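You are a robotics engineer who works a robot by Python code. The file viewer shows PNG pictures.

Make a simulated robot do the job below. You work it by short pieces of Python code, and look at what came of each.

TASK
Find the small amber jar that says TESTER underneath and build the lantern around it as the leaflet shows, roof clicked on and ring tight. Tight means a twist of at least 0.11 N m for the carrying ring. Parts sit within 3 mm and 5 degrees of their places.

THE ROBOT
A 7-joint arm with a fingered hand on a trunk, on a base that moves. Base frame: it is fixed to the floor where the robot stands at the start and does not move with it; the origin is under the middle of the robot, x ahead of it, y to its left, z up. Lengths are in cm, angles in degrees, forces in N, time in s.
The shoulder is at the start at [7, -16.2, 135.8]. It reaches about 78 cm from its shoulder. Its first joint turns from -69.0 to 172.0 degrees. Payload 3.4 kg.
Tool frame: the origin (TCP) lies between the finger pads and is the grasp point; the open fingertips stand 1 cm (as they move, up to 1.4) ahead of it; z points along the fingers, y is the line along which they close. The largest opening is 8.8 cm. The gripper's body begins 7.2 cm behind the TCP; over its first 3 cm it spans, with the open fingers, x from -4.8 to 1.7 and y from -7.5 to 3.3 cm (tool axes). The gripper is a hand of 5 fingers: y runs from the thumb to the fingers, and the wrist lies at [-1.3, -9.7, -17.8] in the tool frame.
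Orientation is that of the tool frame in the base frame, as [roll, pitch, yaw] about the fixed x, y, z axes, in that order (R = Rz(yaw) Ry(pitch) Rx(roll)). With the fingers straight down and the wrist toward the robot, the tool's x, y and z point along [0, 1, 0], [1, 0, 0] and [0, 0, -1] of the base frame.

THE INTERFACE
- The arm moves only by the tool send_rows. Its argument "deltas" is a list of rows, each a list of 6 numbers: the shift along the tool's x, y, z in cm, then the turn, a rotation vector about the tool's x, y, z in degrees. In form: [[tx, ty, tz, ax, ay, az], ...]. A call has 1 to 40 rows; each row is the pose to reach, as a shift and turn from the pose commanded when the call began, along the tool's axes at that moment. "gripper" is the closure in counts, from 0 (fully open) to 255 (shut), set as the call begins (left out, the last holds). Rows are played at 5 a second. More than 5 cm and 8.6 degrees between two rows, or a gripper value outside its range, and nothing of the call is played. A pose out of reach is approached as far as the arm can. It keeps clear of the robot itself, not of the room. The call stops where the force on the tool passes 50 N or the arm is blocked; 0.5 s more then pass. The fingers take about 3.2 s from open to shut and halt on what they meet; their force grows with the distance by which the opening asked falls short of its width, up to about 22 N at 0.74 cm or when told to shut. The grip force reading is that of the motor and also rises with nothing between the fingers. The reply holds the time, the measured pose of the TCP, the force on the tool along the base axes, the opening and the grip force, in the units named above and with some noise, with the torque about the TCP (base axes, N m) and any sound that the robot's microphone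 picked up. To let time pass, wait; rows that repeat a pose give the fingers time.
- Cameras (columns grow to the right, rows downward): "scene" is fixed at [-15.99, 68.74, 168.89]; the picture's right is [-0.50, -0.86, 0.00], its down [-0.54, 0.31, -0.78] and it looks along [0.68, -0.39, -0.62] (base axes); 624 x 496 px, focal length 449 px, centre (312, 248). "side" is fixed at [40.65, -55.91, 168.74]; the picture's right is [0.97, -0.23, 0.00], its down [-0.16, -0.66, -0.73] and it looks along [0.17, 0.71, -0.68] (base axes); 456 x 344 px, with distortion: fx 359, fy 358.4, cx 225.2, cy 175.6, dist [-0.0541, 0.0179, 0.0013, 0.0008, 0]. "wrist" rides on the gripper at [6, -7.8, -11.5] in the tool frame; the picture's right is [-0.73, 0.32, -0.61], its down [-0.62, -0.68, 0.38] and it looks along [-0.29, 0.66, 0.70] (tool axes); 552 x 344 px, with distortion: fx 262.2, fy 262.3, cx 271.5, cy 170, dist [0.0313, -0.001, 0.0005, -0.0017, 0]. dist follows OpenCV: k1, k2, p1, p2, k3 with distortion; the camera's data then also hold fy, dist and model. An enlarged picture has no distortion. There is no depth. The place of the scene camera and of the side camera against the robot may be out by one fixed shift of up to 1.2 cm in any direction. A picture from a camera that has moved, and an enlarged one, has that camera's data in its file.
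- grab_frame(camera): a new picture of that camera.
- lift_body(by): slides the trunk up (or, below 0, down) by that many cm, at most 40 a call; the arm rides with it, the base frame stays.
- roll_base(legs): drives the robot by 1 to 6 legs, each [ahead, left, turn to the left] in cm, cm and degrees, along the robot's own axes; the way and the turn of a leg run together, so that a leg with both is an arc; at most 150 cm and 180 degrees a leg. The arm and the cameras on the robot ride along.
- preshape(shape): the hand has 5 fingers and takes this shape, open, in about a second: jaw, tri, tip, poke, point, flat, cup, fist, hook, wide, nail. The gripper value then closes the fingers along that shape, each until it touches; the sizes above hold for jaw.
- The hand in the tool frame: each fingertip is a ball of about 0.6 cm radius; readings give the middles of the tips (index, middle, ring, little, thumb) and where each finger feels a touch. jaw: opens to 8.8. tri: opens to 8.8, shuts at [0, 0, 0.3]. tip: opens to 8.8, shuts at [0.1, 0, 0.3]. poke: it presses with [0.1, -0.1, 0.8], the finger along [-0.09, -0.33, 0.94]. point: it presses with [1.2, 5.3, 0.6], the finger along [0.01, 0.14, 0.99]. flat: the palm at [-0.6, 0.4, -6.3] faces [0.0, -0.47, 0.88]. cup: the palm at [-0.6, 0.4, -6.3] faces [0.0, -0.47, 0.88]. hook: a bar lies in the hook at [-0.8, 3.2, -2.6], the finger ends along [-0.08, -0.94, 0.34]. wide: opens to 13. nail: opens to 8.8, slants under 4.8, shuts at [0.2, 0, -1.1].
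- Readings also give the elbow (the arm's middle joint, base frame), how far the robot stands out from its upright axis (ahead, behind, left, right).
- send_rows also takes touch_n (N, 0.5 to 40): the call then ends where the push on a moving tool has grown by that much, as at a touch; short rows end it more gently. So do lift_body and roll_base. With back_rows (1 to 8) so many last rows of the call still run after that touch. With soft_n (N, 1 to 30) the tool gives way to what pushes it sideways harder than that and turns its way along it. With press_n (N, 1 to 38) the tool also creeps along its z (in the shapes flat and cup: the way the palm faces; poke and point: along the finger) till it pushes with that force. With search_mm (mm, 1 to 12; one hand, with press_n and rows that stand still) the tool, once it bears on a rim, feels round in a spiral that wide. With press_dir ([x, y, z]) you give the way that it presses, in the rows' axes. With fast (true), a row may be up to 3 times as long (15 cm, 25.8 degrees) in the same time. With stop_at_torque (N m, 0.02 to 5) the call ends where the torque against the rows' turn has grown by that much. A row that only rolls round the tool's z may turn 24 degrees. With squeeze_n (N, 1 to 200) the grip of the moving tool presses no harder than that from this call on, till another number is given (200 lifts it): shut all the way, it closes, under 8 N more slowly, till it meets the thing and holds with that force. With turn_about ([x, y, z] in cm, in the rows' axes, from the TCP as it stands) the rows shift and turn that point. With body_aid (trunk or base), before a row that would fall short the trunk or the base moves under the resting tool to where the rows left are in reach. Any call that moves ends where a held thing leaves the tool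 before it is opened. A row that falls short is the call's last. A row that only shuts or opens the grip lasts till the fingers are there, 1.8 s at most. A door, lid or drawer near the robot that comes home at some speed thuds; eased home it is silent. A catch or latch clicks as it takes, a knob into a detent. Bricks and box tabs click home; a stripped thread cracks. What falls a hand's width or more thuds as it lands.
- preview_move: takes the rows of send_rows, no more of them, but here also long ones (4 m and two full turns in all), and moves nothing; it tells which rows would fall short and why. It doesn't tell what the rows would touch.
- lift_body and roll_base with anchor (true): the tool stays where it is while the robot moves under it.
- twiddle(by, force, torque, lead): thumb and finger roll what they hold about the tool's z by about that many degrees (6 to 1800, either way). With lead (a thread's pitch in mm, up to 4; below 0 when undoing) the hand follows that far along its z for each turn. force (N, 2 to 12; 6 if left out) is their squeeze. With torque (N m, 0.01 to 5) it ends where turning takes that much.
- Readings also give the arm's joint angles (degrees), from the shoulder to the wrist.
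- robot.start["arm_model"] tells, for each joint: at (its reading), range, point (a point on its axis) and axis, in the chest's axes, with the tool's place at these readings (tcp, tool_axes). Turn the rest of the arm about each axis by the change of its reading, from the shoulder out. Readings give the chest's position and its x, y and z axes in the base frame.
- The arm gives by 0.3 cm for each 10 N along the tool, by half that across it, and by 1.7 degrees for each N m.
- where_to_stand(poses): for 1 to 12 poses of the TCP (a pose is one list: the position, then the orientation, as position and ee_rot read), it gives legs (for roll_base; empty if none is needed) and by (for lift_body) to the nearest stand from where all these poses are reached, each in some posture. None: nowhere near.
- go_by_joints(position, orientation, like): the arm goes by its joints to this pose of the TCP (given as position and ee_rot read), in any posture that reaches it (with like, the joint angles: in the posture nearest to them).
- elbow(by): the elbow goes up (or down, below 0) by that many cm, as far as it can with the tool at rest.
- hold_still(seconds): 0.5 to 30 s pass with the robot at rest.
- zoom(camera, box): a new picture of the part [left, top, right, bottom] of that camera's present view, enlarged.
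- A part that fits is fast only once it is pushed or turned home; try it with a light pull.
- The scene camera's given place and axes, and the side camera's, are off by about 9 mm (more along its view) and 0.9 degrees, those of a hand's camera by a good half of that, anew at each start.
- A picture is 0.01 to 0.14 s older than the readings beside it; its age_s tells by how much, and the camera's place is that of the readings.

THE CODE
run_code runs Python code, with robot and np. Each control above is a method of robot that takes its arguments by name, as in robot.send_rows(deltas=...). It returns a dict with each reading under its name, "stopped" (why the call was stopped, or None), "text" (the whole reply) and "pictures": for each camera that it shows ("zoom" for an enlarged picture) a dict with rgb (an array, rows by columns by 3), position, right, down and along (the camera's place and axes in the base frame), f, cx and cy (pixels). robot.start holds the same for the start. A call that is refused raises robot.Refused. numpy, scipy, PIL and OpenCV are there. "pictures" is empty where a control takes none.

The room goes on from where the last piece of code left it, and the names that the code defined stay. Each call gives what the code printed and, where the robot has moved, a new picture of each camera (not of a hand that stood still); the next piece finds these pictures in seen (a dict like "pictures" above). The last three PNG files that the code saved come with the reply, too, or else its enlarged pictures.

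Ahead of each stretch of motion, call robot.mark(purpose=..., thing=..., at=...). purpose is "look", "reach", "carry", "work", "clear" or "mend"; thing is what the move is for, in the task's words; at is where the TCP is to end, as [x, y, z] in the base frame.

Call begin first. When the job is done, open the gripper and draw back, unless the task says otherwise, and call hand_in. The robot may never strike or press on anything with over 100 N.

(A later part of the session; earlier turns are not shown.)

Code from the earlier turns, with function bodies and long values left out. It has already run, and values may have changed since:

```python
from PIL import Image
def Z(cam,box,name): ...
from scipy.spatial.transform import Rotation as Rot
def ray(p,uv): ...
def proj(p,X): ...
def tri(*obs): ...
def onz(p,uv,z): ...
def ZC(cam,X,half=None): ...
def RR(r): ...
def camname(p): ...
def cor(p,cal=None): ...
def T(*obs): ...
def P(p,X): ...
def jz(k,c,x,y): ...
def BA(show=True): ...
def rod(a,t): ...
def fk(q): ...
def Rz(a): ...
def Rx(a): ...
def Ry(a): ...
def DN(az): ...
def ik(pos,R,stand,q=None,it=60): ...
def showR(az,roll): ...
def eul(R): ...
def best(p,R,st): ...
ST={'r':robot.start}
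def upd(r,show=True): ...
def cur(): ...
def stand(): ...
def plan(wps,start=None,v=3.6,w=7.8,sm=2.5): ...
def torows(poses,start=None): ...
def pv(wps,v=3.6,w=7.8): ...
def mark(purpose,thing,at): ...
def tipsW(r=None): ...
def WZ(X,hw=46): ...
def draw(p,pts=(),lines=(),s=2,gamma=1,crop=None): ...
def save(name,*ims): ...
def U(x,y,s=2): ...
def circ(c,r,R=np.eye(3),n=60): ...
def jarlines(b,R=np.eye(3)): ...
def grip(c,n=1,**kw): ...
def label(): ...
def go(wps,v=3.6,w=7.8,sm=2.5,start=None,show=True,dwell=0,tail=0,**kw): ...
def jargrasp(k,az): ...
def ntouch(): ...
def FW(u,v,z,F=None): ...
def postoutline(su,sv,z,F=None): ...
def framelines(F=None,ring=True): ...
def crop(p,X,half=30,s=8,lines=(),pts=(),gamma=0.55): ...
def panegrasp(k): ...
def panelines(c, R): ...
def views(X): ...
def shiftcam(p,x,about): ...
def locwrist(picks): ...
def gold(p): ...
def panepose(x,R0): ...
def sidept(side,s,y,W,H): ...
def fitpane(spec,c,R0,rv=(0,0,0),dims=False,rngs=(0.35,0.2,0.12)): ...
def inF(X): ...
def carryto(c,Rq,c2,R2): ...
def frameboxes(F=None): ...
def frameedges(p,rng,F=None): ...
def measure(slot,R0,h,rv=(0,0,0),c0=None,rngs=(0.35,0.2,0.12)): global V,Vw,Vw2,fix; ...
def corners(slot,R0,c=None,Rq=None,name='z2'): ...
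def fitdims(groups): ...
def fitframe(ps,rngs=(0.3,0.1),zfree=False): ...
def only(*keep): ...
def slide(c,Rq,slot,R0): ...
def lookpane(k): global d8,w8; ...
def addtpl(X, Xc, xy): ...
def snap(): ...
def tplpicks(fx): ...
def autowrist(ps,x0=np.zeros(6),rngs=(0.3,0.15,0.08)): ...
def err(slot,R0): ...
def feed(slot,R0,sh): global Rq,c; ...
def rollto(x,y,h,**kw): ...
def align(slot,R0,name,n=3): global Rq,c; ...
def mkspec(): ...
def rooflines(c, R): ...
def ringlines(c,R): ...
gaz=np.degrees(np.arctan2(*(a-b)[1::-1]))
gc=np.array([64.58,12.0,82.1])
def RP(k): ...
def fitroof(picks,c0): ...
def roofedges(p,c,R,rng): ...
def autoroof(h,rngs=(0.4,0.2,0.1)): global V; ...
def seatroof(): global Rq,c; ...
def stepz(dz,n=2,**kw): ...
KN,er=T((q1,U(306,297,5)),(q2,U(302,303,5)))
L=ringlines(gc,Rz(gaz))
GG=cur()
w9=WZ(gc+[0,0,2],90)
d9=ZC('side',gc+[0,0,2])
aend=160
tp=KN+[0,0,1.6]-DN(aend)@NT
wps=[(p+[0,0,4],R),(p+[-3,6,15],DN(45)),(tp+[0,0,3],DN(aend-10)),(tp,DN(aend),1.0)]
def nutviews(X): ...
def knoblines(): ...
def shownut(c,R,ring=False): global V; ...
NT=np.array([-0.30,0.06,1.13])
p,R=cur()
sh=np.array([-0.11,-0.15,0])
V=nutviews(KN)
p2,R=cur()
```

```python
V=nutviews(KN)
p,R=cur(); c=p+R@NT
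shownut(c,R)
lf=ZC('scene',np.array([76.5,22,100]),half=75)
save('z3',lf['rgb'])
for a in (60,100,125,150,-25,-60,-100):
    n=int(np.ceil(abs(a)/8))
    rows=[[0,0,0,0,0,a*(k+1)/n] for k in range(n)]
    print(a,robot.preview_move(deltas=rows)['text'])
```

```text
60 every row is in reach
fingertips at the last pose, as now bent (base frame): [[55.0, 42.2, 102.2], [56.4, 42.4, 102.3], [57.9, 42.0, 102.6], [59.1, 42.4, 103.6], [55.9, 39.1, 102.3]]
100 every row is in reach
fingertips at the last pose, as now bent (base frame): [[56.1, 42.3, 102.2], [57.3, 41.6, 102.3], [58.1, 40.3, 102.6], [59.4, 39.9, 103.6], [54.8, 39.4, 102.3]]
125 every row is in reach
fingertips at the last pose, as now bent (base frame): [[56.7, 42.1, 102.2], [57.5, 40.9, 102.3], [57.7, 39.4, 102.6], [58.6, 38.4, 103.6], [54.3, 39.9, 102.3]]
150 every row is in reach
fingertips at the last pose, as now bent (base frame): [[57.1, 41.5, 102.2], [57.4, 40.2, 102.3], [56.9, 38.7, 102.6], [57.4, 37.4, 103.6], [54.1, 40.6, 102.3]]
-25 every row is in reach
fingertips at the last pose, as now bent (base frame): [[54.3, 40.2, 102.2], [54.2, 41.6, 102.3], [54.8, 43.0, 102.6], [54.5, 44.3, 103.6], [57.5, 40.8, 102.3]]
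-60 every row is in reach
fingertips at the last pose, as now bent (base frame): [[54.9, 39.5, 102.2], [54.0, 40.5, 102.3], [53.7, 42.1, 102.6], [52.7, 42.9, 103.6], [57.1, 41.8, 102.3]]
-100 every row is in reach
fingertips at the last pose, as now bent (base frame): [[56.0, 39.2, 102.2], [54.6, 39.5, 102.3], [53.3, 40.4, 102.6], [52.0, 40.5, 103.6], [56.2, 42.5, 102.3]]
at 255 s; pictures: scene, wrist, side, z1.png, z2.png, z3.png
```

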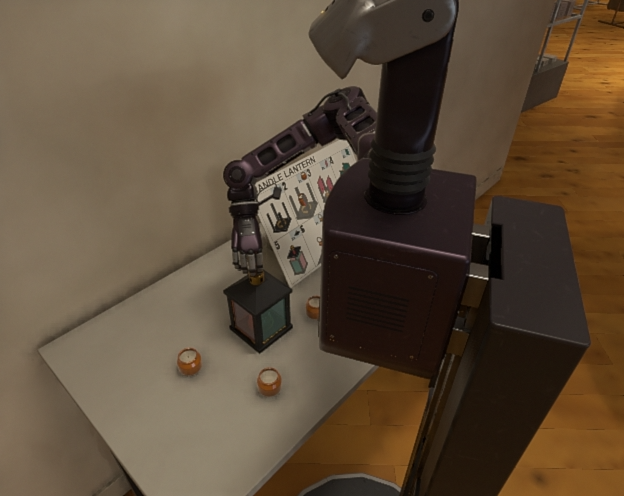

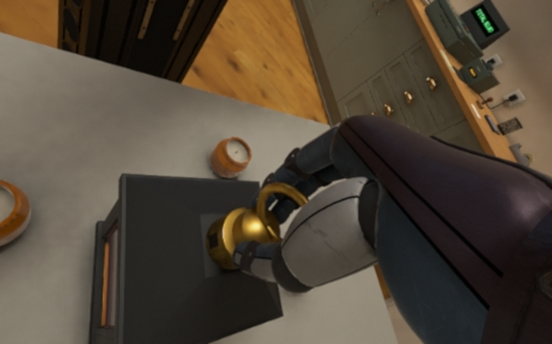

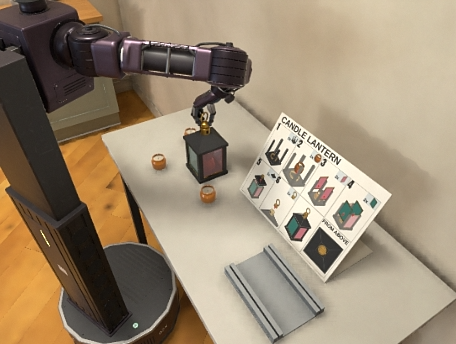

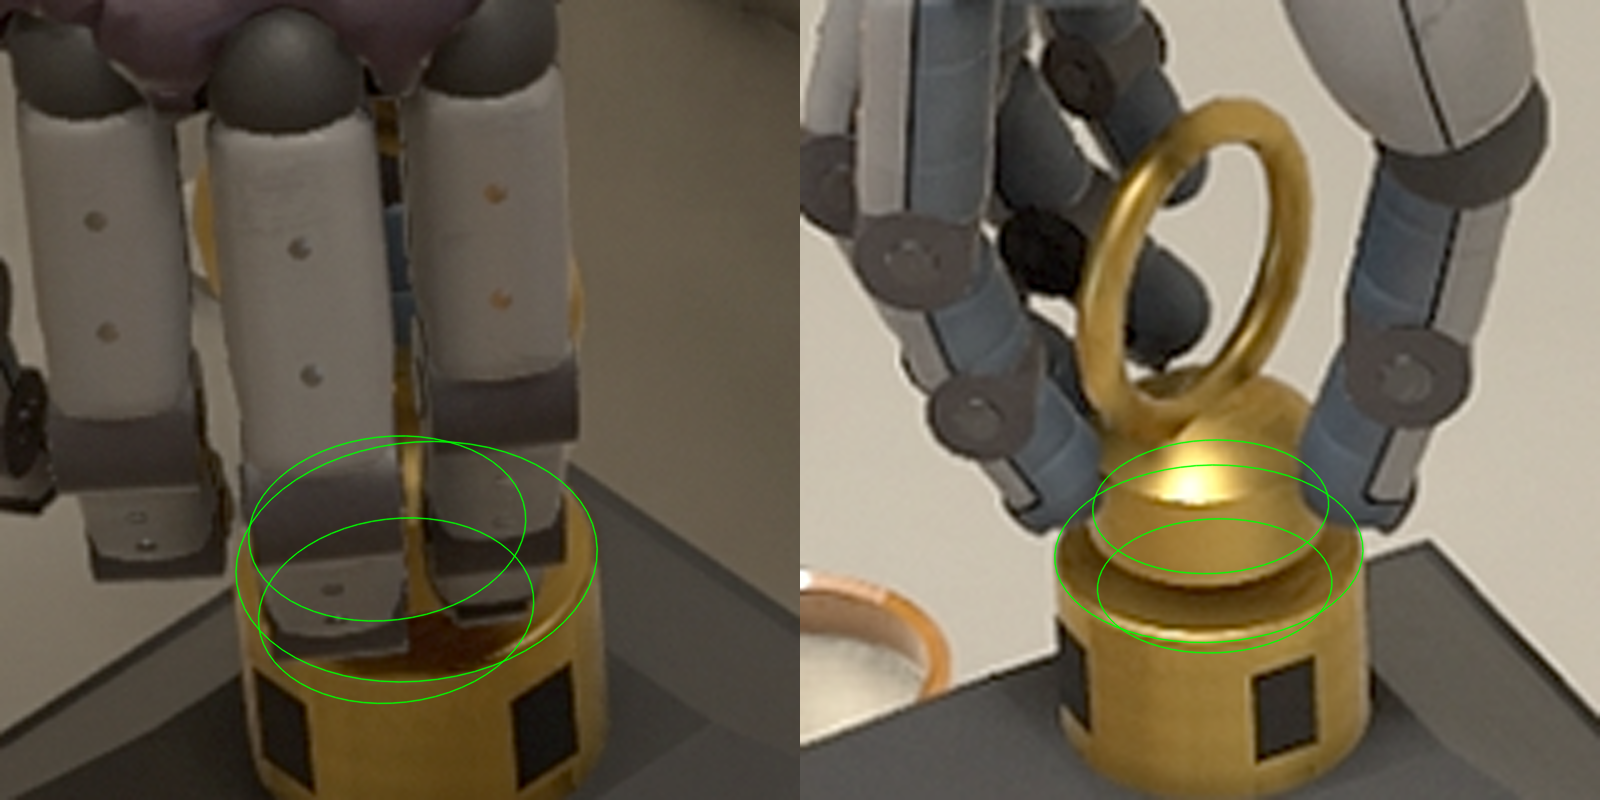

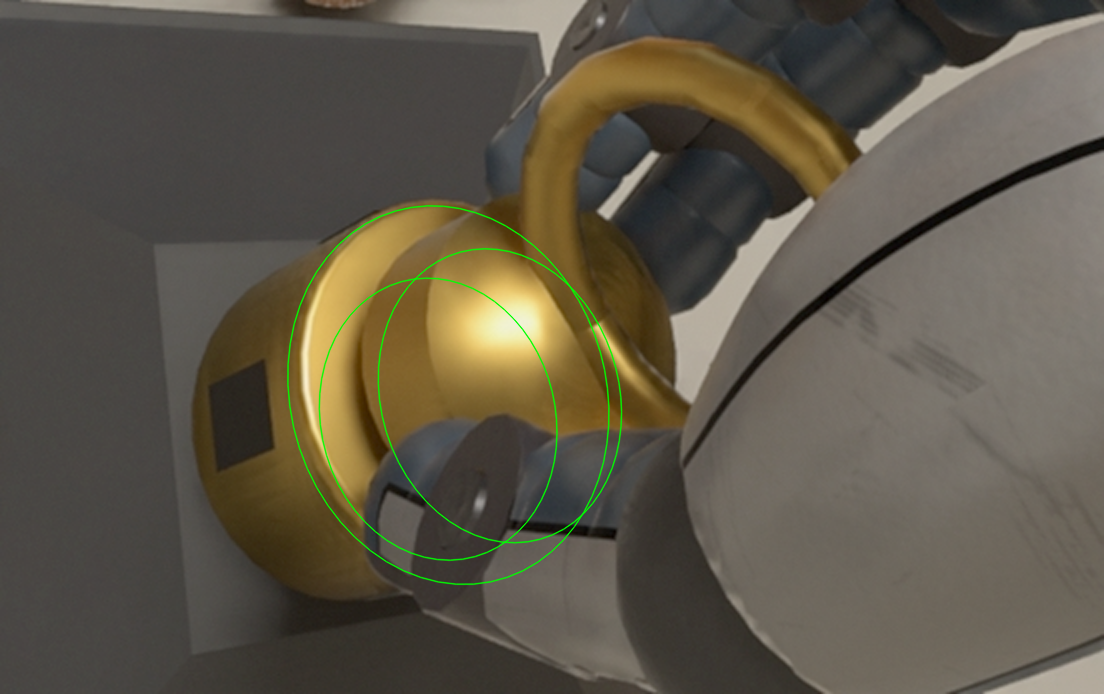

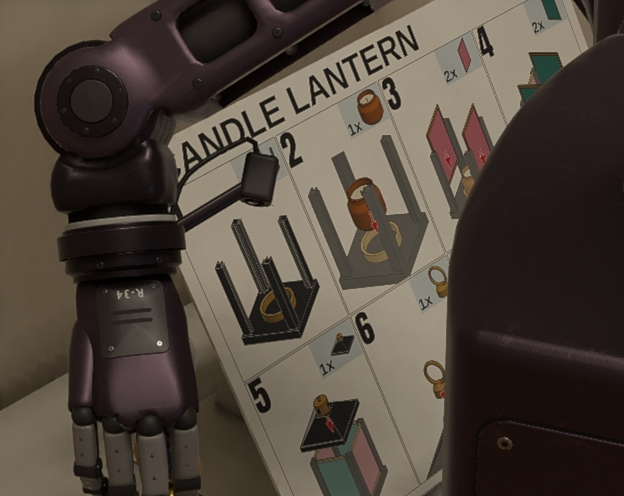

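```python
only()
z=robot.zoom(camera='side',box=[245,185,365,285])['pictures']['zoom']
save('z1',np.array(Image.fromarray(z['rgb']).resize((z['rgb'].shape[1]*3,z['rgb'].shape[0]*3),Image.LANCZOS)))
for a in (170,190,220,-120,-150):
    n=int(np.ceil(abs(a)/8))
    rows=[[0,0,0,0,0,a*(k+1)/n] for k in range(n)]
    print(a,n,robot.preview_move(deltas=rows)['text'].split('fingertips')[0])
for j in robot.start['arm_model'] if isinstance(robot.start['arm_model'],list) else [robot.start['arm_model']]: print(j)
```

```text
170 22 would fall short: row 21, 22 (row 21: joint 3, 6 at its end (1 is at the shoulder); short by 0.2 cm and 8.0 degrees; the last pose is in reach with the trunk moved by -5.0 cm; with body_aid the robot looks for a place from which the rows are in reach)

190 24 would fall short: row 20, 21, 22, 23, 24 (row 20: joint 3, 6 at its end (1 is at the shoulder); short by 0.2 cm and 4.0 degrees; the last pose is in reach with the trunk moved by -5.0 cm; with body_aid the robot looks for a place from which the rows are in reach)

220 28 would fall short: row 20, 21, 22, 23, 24, 25, 26, 27, 28 (row 20: joint 3, 6 at its end (1 is at the shoulder); short by 0.2 cm and 4.0 degrees; another posture of the arm reaches the last pose; with body_aid the robot looks for a place from which the rows are in reach)

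-120 15 every row is in reach

-150 19 would fall short: row 19 (row 19: joint 3, 6, 7 at its end (1 is at the shoulder); short by 0.3 cm and 9.0 degrees; the last pose is in reach with the trunk moved by -5.0 cm; with body_aid the robot looks for a place from which the rows are in reach)

{'at': [63.95, 100.81, -83.9, 133.65, 50.62, -44.71, 50.42], 'range': [[-66.0, 170.0], [-23.0, 147.0], [-147.0, 147.0], [2.0, 144.0], [-164.0, 164.0], [-81.0, 81.0], [-172.0, 172.0]], 'point': [[7.02, -9.19, 0.02], [7.02, -15.85, 0.04], [5.46, -24.95, 0.82], [4.46, -46.72, 1.7], [12.48, -44.59, -1.28], [26.42, -34.96, -6.6], [29.73, -34.97, -10.99]], 'axis': [[0.0, -1.0, 0.0023], [-0.4394, -0.0021, -0.8983], [-0.1684, -0.9821, 0.0847], [0.3431, 0.0221, 0.939], [0.7849, 0.5424, -0.2996], [0.6165, -0.6351, 0.4653], [0.6015, -0.0015, -0.7989]], 'slides': [False, False, False, False, False, False, False], 'tcp': [36.1, -33.73, -24.39], 'tool_axes': [[-0.0012, 1.0, -0.0028], [1.0, 0.0012, -0.0004], [-0.0004, -0.0028, -1.0]]}
at 255 s; pictures: scene, wrist, side, z1.png
```

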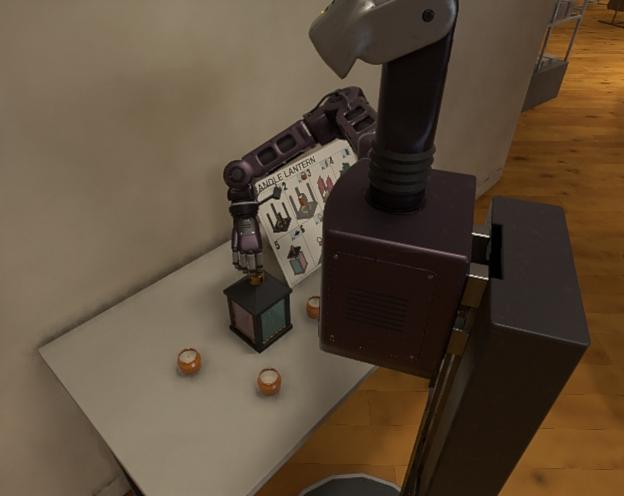

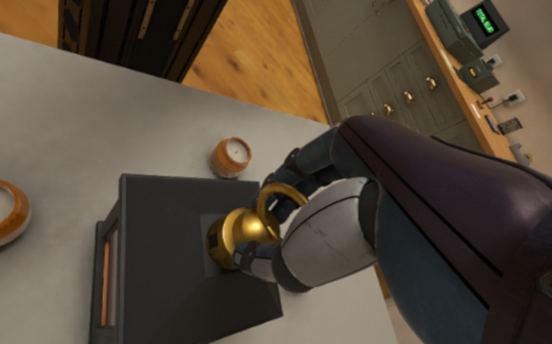

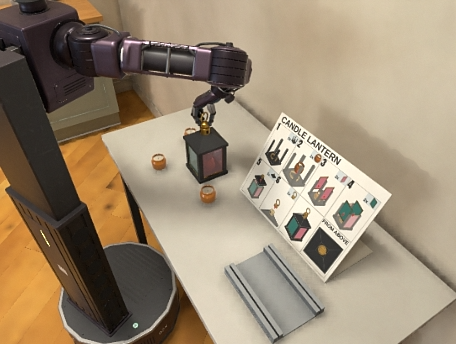

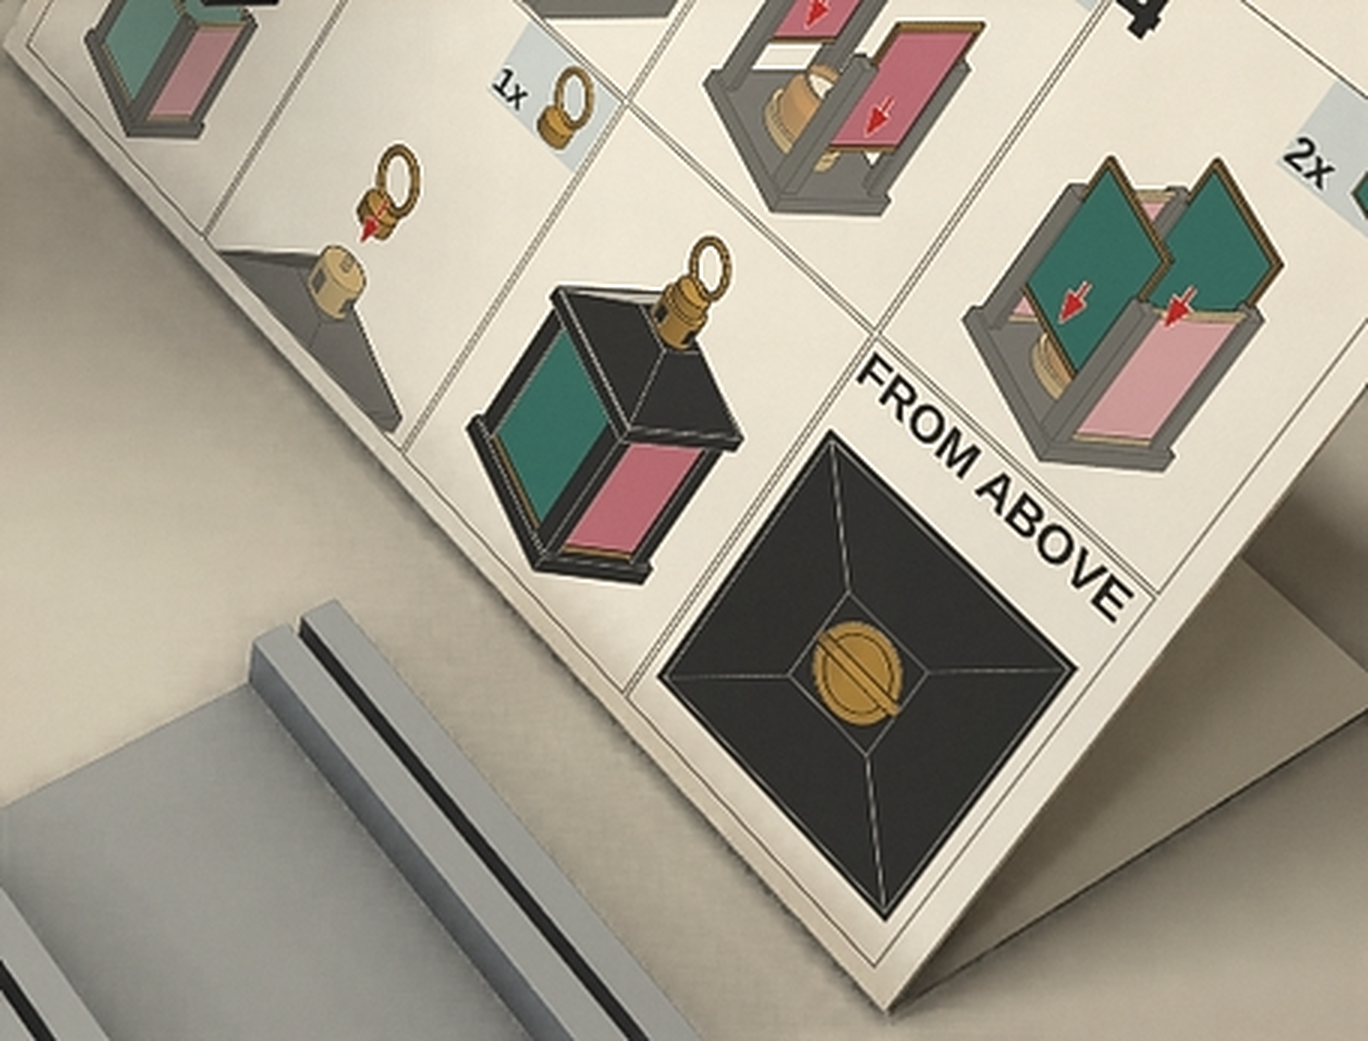

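```python
only()
from scipy.optimize import least_squares
AM=robot.start['arm_model']
def fk2(q,r=None):
    r=r or ST['r']
    Rm=np.eye(3);t=np.zeros(3);pts=[]
    for i in range(7):
        a=np.array(AM['axis'][i]);a/=np.linalg.norm(a);p_=np.array(AM['point'][i])
        pts.append(Rm@p_+t)
        Ri=Rot.from_rotvec(a*np.radians(q[i]-AM['at'][i])).as_matrix()
        t=Rm@(p_-Ri@p_)+t;Rm=Rm@Ri
    C=np.array(r['chest axes']).T;c0=np.array(r['chest position'])
    return C@(Rm@np.array(AM['tcp'])+t)+c0, C@Rm@np.array(AM['tool_axes']).T,[C@x+c0 for x in pts]
q0=np.array(ST['r']['joint angles'])
pp,RRm,pts=fk2(q0);print(pp,Rot.from_matrix(RRm).as_euler('xyz',degrees=True),pts[3])
lo,hi=np.array(AM['range']).T
def ik2(p,R,q):
    def f(x):
        a,b,_=fk2(x)
        return np.r_[(a-p)*10,Rot.from_matrix(R.T@b).as_rotvec(degrees=True)*5,(_[3]-fk2(q)[2][3])*0.05]
    s=least_squares(f,np.clip(q,lo+2.1,hi-2.1),bounds=(lo+2,hi-2));return s.x,np.abs(s.fun[:6]).max()
for sgn,rng in ((-1,range(160,0,-15)),(1,range(160,291,15))):
    q=q0.copy()
    for az in rng:
        q,e=ik2(cur()[0],DN(az),q);pts=fk2(q)[2]
        print(az,np.round(q),round(e,2),'elbow',np.round(pts[3]),'wrist',np.round(pts[5]))
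```

```text
[ 55.73  40.9  102.76] [-179.55   -0.5  -110.  ] [ 57.39  17.23 133.09]
160 [  87.   67. -116.  100.  125.  -64. -103.] 0.0 elbow [ 57.  17. 133.] wrist [ 65.  39. 120.]
145 [  93.   71. -125.  104.  127.  -53.  -94.] 0.0 elbow [ 57.  16. 134.] wrist [ 65.  36. 120.]
130 [ 103.   73. -137.  108.  128.  -41.  -84.] 0.0 elbow [ 56.  14. 135.] wrist [ 63.  34. 120.]
115 [ 109.   76. -145.  114.  121.  -30.  -67.] 0.0 elbow [ 55.  12. 136.] wrist [ 61.  33. 120.]
100 [ 109.   81. -145.  119.   98.  -24.  -36.] 0.0 elbow [ 54.  10. 135.] wrist [ 59.  32. 120.]
85 [ 109.   84. -145.  125.   64.  -23.    7.] 0.0 elbow [ 53.   9. 135.] wrist [ 56.  31. 120.]
70 [ 107.   84. -145.  130.   34.  -29.   46.] 0.0 elbow [ 53.   9. 134.] wrist [ 54.  31. 120.]
55 [  96.   83. -136.  135.   20.  -42.   71.] 0.0 elbow [ 53.  10. 134.] wrist [ 51.  32. 120.]
40 [  82.   80. -122.  138.   16.  -57.   88.] 0.0 elbow [ 54.  11. 133.] wrist [ 49.  34. 120.]
25 [  71.   76. -111.  140.   17.  -73.  101.] 0.0 elbow [ 55.  13. 131.] wrist [ 48.  36. 120.]
10 [ 100.   61. -145.  139.   22.  -79.  131.] 2.0 elbow [ 58.  20. 136.] wrist [ 47.  38. 120.]
160 [  87.   67. -116.  100.  125.  -64. -103.] 0.0 elbow [ 57.  17. 133.] wrist [ 65.  39. 120.]
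175 [  83.   64. -110.   97.  121.  -74. -112.] 0.0 elbow [ 58.  19. 132.] wrist [ 66.  41. 120.]
190 [  86.   59. -115.   96.  120.  -79. -122.] 0.0 elbow [ 59.  22. 133.] wrist [ 65.  44. 120.]
205 [  94.   53. -127.   96.  121.  -79. -133.] 0.0 elbow [ 59.  25. 135.] wrist [ 64.  46. 120.]
220 [  99.   47. -135.   97.  120.  -79. -143.] 0.0 elbow [ 59.  28. 137.] wrist [ 63.  48. 120.]
235 [ 101.   42. -139.  100.  116.  -79. -151.] 0.0 elbow [ 59.  30. 138.] wrist [ 60.  50. 120.]
250 [ 103.   39. -142.  104.  109.  -79. -157.] 0.0 elbow [ 59.  32. 139.] wrist [ 58.  50. 120.]
265 [ 104.   37. -143.  109.  102.  -79. -163.] 0.0 elbow [ 59.  33. 139.] wrist [ 56.  51. 120.]
280 [ 105.   35. -145.  114.   93.  -79. -168.] 0.0 elbow [ 59.  33. 140.] wrist [ 53.  50. 120.]
at 255 s; pictures: none, as the robot has not moved
```

```python
p,R=cur(); c=p+R@NT
shownut(c+[0,0,1.05],R)
```

```text
at 255 s; pictures: z1.png, z2.png
```

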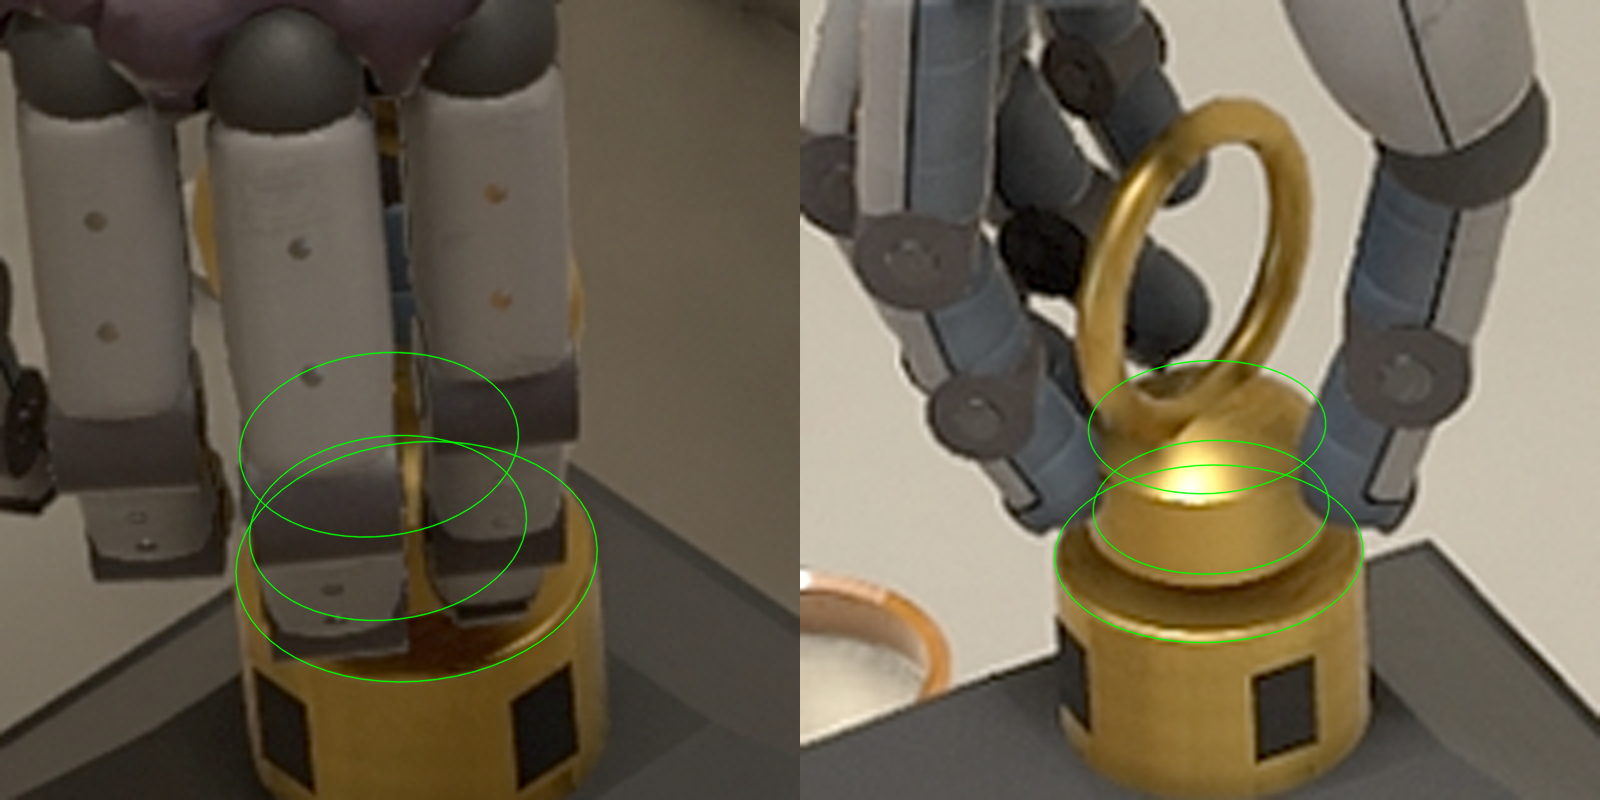

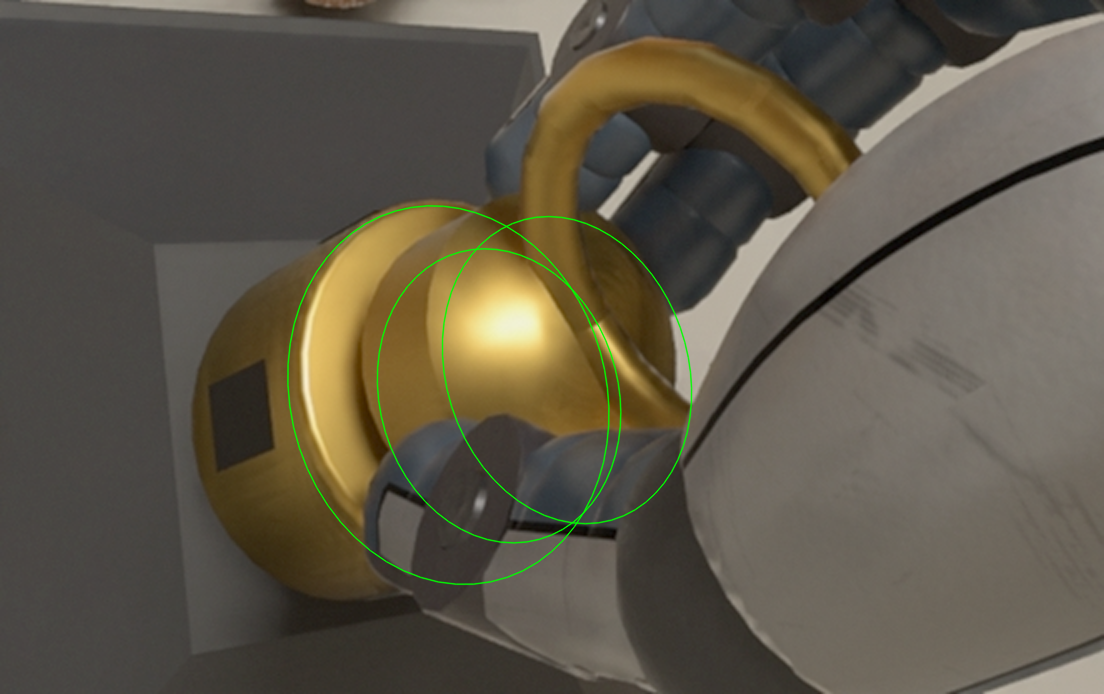

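```python
NT=np.array([-0.08,0.03,1.13])
V0=V
p,R=cur()
mark('work','carrying ring',p)
def turnrows(a,step,dz=0):
    n=int(np.ceil(abs(a)/step));return [[0,0,dz*(k+1)/n,0,0,a*(k+1)/n] for k in range(n)]
r=upd(robot.send_rows(deltas=turnrows(65,6.5),turn_about=[-0.08,0.03,1.0],press_n=2.5,stop_at_torque=0.12))
if not r['stopped'] and np.hypot(*r['ft_force'][:2])<4.5:
    r=upd(robot.send_rows(deltas=turnrows(65,6.5),turn_about=[-0.08,0.03,1.0],press_n=2.5,stop_at_torque=0.12))
V=nutviews(KN);p,R=cur();shownut(KN+[0,0,1.05],DN(0))
```

```text
t: 257.2
position: [55.85, 40.81, 102.51]
ee_rot: [-179.7, -0.2, -175.0]
ft_force: [-0.9, 1.9, 0.1]
ft_torque: [0.08, 0.01, 0.01]
opening: 1.55
finger_force: 7.4
shape: jaw
fingertips: [[0.44, 1.43, 0.41], [-0.92, 1.6, 0.23], [-2.3, 0.76, 0.01], [-3.63, 0.94, -0.98], [-0.01, -1.58, 0.25]]
touch: [[0.39, 1.23, 0.36], [-0.65, 1.16, 0.37], -, -, [-0.04, -1.18, 0.19]]
joint angles: [84.7, 84.5, -117.7, 121.9, 84.9, -27.4, -21.4]
elbow: [52.62, 9.07, 133.08]
joints allow a turn about the tool's z of: [0.0, -200.0]
chest position: [12.69, 35.39, 135.11]
--
t: 259.6
position: [55.96, 40.91, 102.55]
ee_rot: [179.9, 0.1, 119.6]
ft_force: [0.4, 0.9, 3.0]
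ft_torque: [-0.02, 0.01, 0.02]
opening: 1.55
finger_force: 7.4
shape: jaw
fingertips: [[0.44, 1.43, 0.41], [-0.92, 1.6, 0.23], [-2.3, 0.76, 0.01], [-3.63, 0.94, -0.98], [-0.01, -1.58, 0.25]]
touch: [[0.46, 1.22, 0.37], [-0.61, 1.15, 0.3], -, -, [-0.01, -1.19, 0.3]]
joint angles: [69.1, 77.1, -108.6, 139.9, 15.7, -69.6, 96.5]
elbow: [54.65, 12.19, 130.82]
joints allow a turn about the tool's z of: [10.0, -40.0]
chest position: [12.72, 35.42, 135.12]
--
at 260 s; pictures: scene, wrist, side, z1.png, z2.png
```

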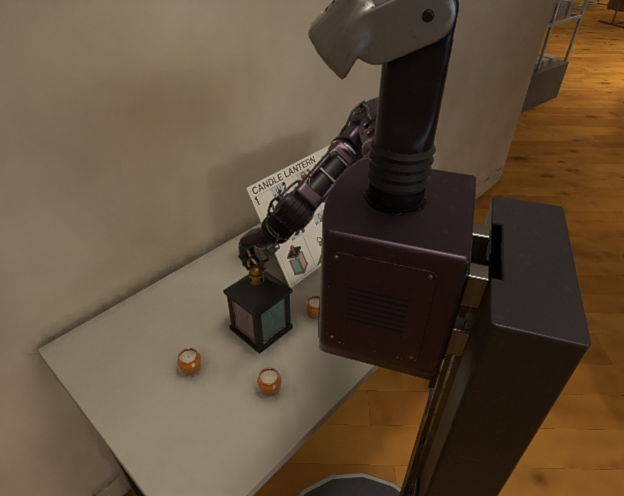

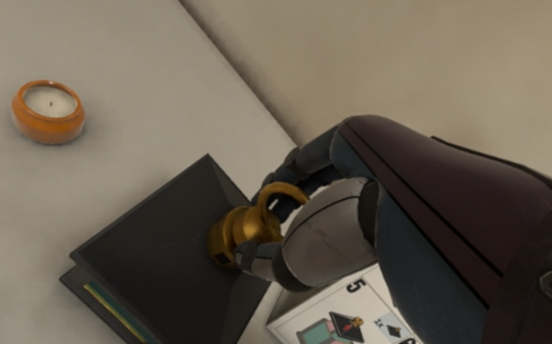

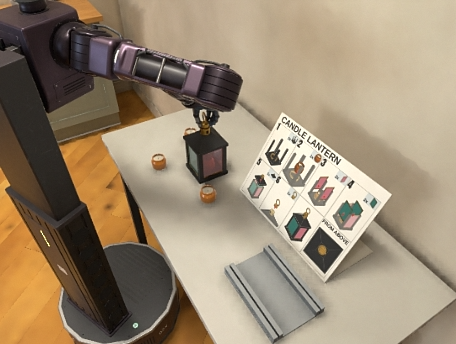

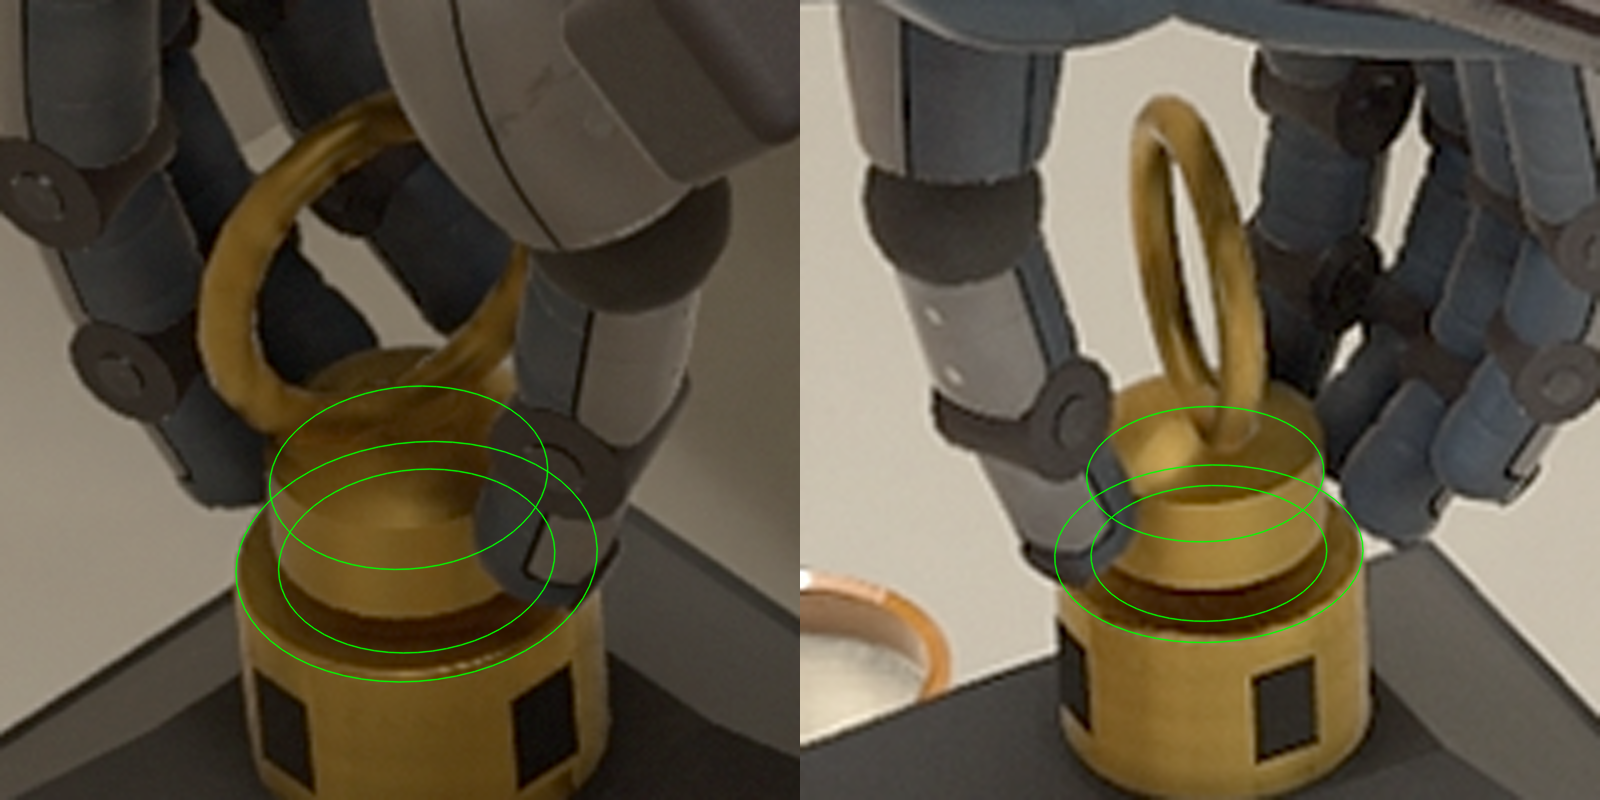

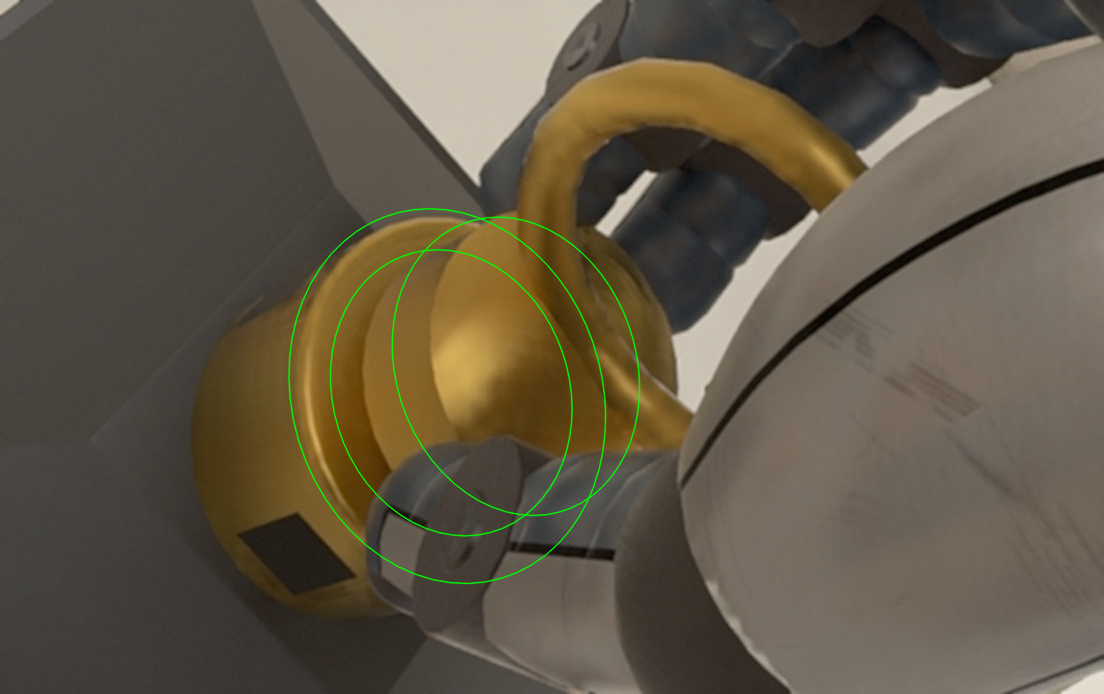

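```python
only()
from scipy.ndimage import map_coordinates,gaussian_filter1d
def cylprof(pic,r,azs,zs):
    out=[]
    for a in azs:
        X=np.c_[np.full_like(zs,KN[0]+r*np.cos(np.radians(a))),np.full_like(zs,KN[1]+r*np.sin(np.radians(a))),KN[2]+zs]
        uv=np.atleast_2d(P(pic,X))
        out.append(map_coordinates(pic['rgb'].astype(float).mean(2),[uv[:,1],uv[:,0]],order=3))
    return np.mean(out,0)
def gap(pic,da=0,w=18,show=False):
    a0=np.degrees(np.arctan2(pic['position'][1]-KN[1],pic['position'][0]-KN[0]))+da
    zs=np.arange(-0.3,1.9,0.005)
    pr=cylprof(pic,1.3,np.linspace(a0-w,a0+w,13),zs);g=gaussian_filter1d(pr,6,order=1)
    m=(zs>-0.1)&(zs<0.7);i=np.argmax(np.where(m,g,-9));m2=(zs>zs[i]+0.85)&(zs<zs[i]+1.3);j=np.argmax(np.where(m2,abs(g),-9))
    return round(zs[i],3),round(zs[j],3)
print(gap(V0[1]),gap(V[1]),gap(V[0],-10))
for k in range(3):
    print(gap(ZC('side',KN+[0,0,2+0.13*k])),gap(ZC('scene',KN+[0,0,2+0.13*k]),-10))
save('z1',crop(V0[1],KN+[0,0,.3],40,10,gamma=.8)[0],crop(V[1],KN+[0,0,.3],40,10,gamma=.8)[0])
```

```text
(np.float64(0.47), np.float64(1.56)) (np.float64(0.42), np.float64(1.535)) (np.float64(0.44), np.float64(1.55))
(np.float64(0.425), np.float64(1.535)) (np.float64(0.44), np.float64(1.545))
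(np.float64(0.425), np.float64(1.535)) (np.float64(0.435), np.float64(1.54))
(np.float64(0.425), np.float64(1.54)) (np.float64(0.435), np.float64(1.54))
at 260 s; pictures: z1.png
```

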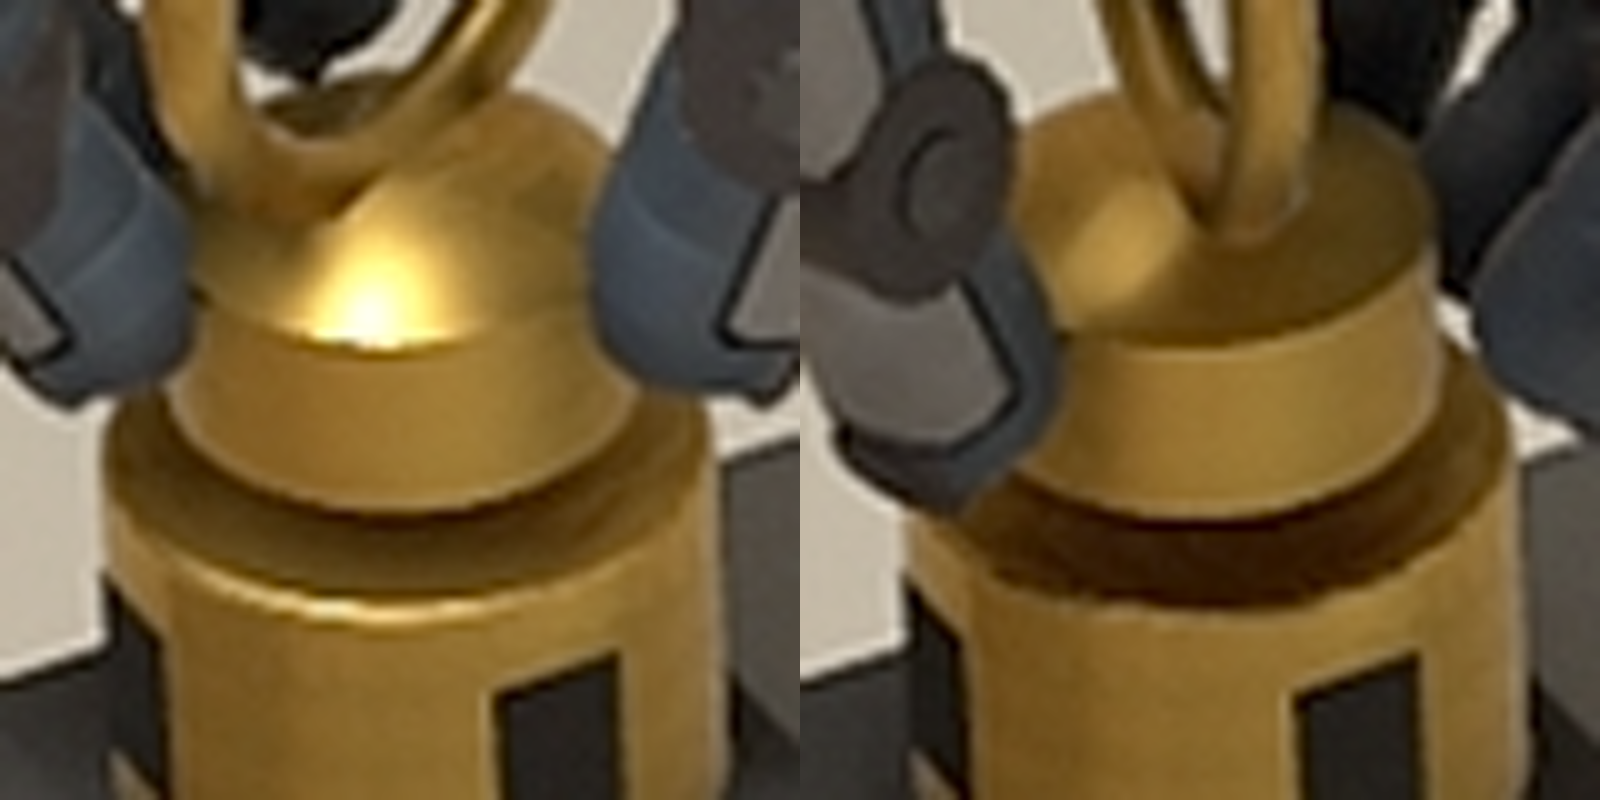

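```python
only()
p,R=cur();mark('work','carrying ring',p+[0,0,.22])
r=upd(robot.send_rows(deltas=[[0,0,-.11,0,0,0]]+[[0,0,-.22,0,0,0]]*3))
V=nutviews(KN);print(gap(V[1]),gap(V[0],-10))
save('z1',crop(V[0],KN+[0,0,2],100,4,gamma=.7)[0],crop(V[1],KN+[0,0,2],80,5,gamma=.7)[0])
```

```text
t: 260.5
position: [55.9, 40.99, 102.68]
ee_rot: [180.0, 0.2, 119.8]
ft_force: [-0.8, 1.2, -1.8]
mean force: [-0.47, 1.72, -1.0]
ft_torque: [0.0, -0.02, -0.01]
opening: 1.54
finger_force: 7.5
shape: jaw
fingertips: [[0.44, 1.43, 0.41], [-0.92, 1.6, 0.23], [-2.3, 0.76, 0.01], [-3.63, 0.94, -0.98], [0.08, -1.63, 0.38]]
touch: [[0.3, 1.26, 0.32], [-0.62, 1.25, 0.33], -, -, [0.04, -1.19, 0.22]]
joint angles: [69.3, 77.1, -108.5, 140.0, 16.1, -69.7, 96.1]
elbow: [54.65, 12.19, 130.82]
joints allow a turn about the tool's z of: [10.0, -40.0]
chest position: [12.74, 35.4, 135.11]
--
(np.float64(0.425), np.float64(1.535)) (np.float64(0.44), np.float64(1.55))
at 261 s; pictures: scene, wrist, side, z1.png
```

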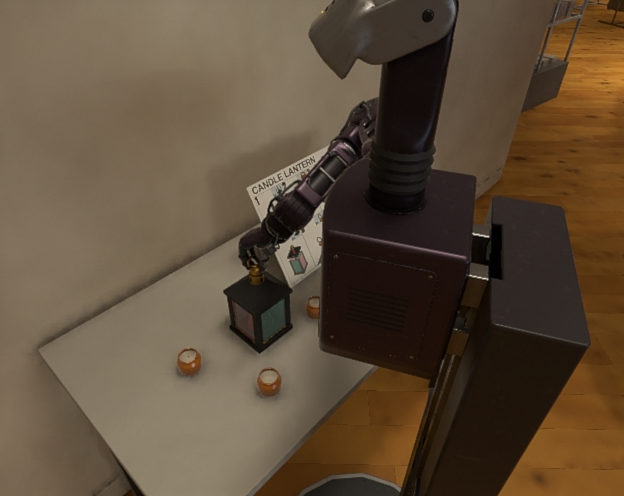

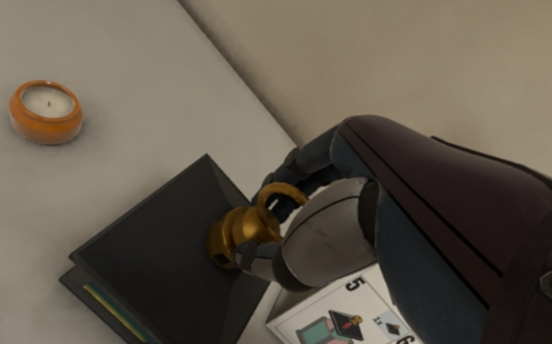

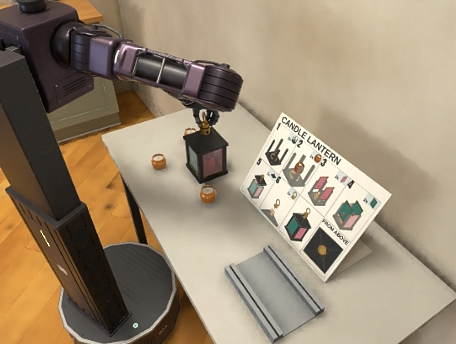

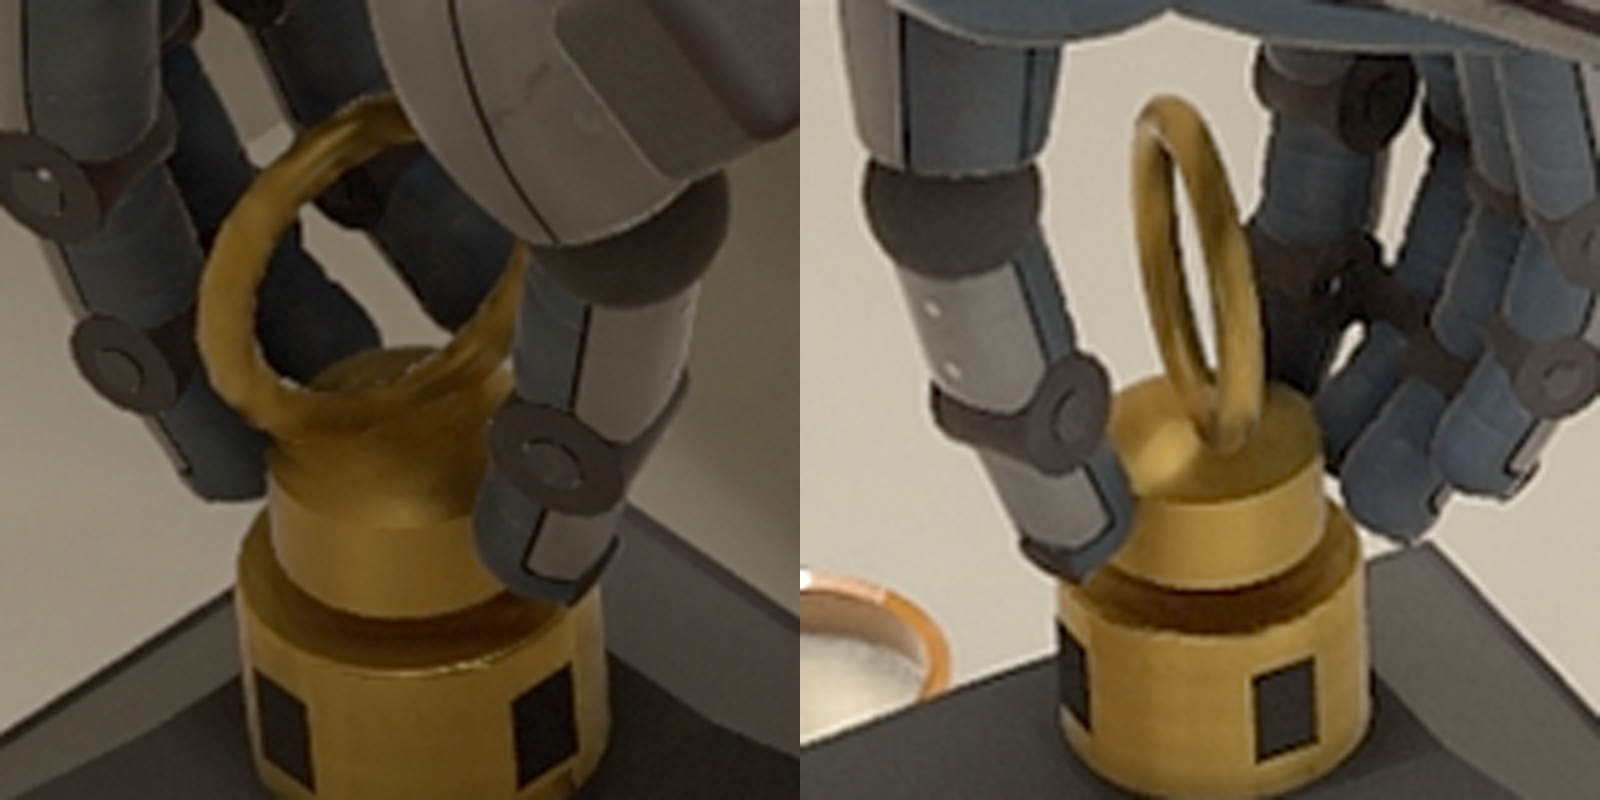

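```python
only()
AX=np.array([55.93,40.92,0.])
def uaz(a): return np.array([np.cos(np.radians(a)),np.sin(np.radians(a)),0.])
Rk=DN(50);TH=np.array([0.03,-3.85,0.25])
def crankp(a,z,rho=1.65): return AX+rho*uaz(a)+[0,0,z]-Rk@TH
p,R=cur();pt=crankp(185,104.5)
print(pt)
pv([(pt,Rk)]+[(crankp(185-a,104.5),Rk,1.0) for a in range(30,361,30)])
mark('reach','carrying ring',pt)
r=go([(p+[0,0,.7],R,.5),(pt,Rk,.55)],dwell=2,sm=2,gripper=67)
V=nutviews(KN+[0,0,1]);print(gap(V[1]),gap(V[0],-10))
p,R=cur();tp=p+R@np.array(r['fingertips'][4])
print(tp,tp-AX)
L=[np.array([tp,tp+[0,0,3]]),np.array([KN,KN+[0,0,6]]),circ(tp,.6)]
save('z1',crop(V[0],KN+[0,0,3.5],110,3,L,gamma=.7)[0],crop(V[1],KN+[0,0,3.5],85,4,L,gamma=.7)[0]);save('z2',draw(V[2],lines=L,gamma=.7))
```

```text
[ 56.78  43.71 104.75]
16 rows: every row is in reach
fingertips at the last pose, as now bent (base frame): [[57.3, 45.0, 104.3], [58.4, 44.2, 104.4], [59.0, 42.7, 104.7], [60.1, 42.0, 105.7], [55.6, 42.4, 104.4]]
t: 264.9
position: [56.6, 43.58, 104.68]
ee_rot: [-179.9, 0.0, 139.9]
ft_force: [-0.4, 0.0, -0.1]
ft_torque: [0.02, -0.02, -0.01]
opening: 6.6
finger_force: 0.1
shape: jaw
fingertips: [[0.5, 3.72, 0.27], [-0.92, 3.84, 0.33], [-2.39, 3.88, -0.01], [-3.58, 3.93, -1.17], [0.04, -4.07, 0.24]]
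joint angles: [74.9, 79.4, -106.0, 136.1, 28.0, -53.6, 71.1]
elbow: [54.43, 11.28, 131.77]
joints allow a turn about the tool's z of: [30.0, -30.0]
chest position: [12.68, 35.3, 135.06]
--
(np.float64(0.425), np.float64(1.54)) (np.float64(0.435), np.float64(1.73))
[ 53.95  40.49 104.45] [ -1.98  -0.43 104.45]
at 265 s; pictures: scene, wrist, side, z1.png, z2.png
```

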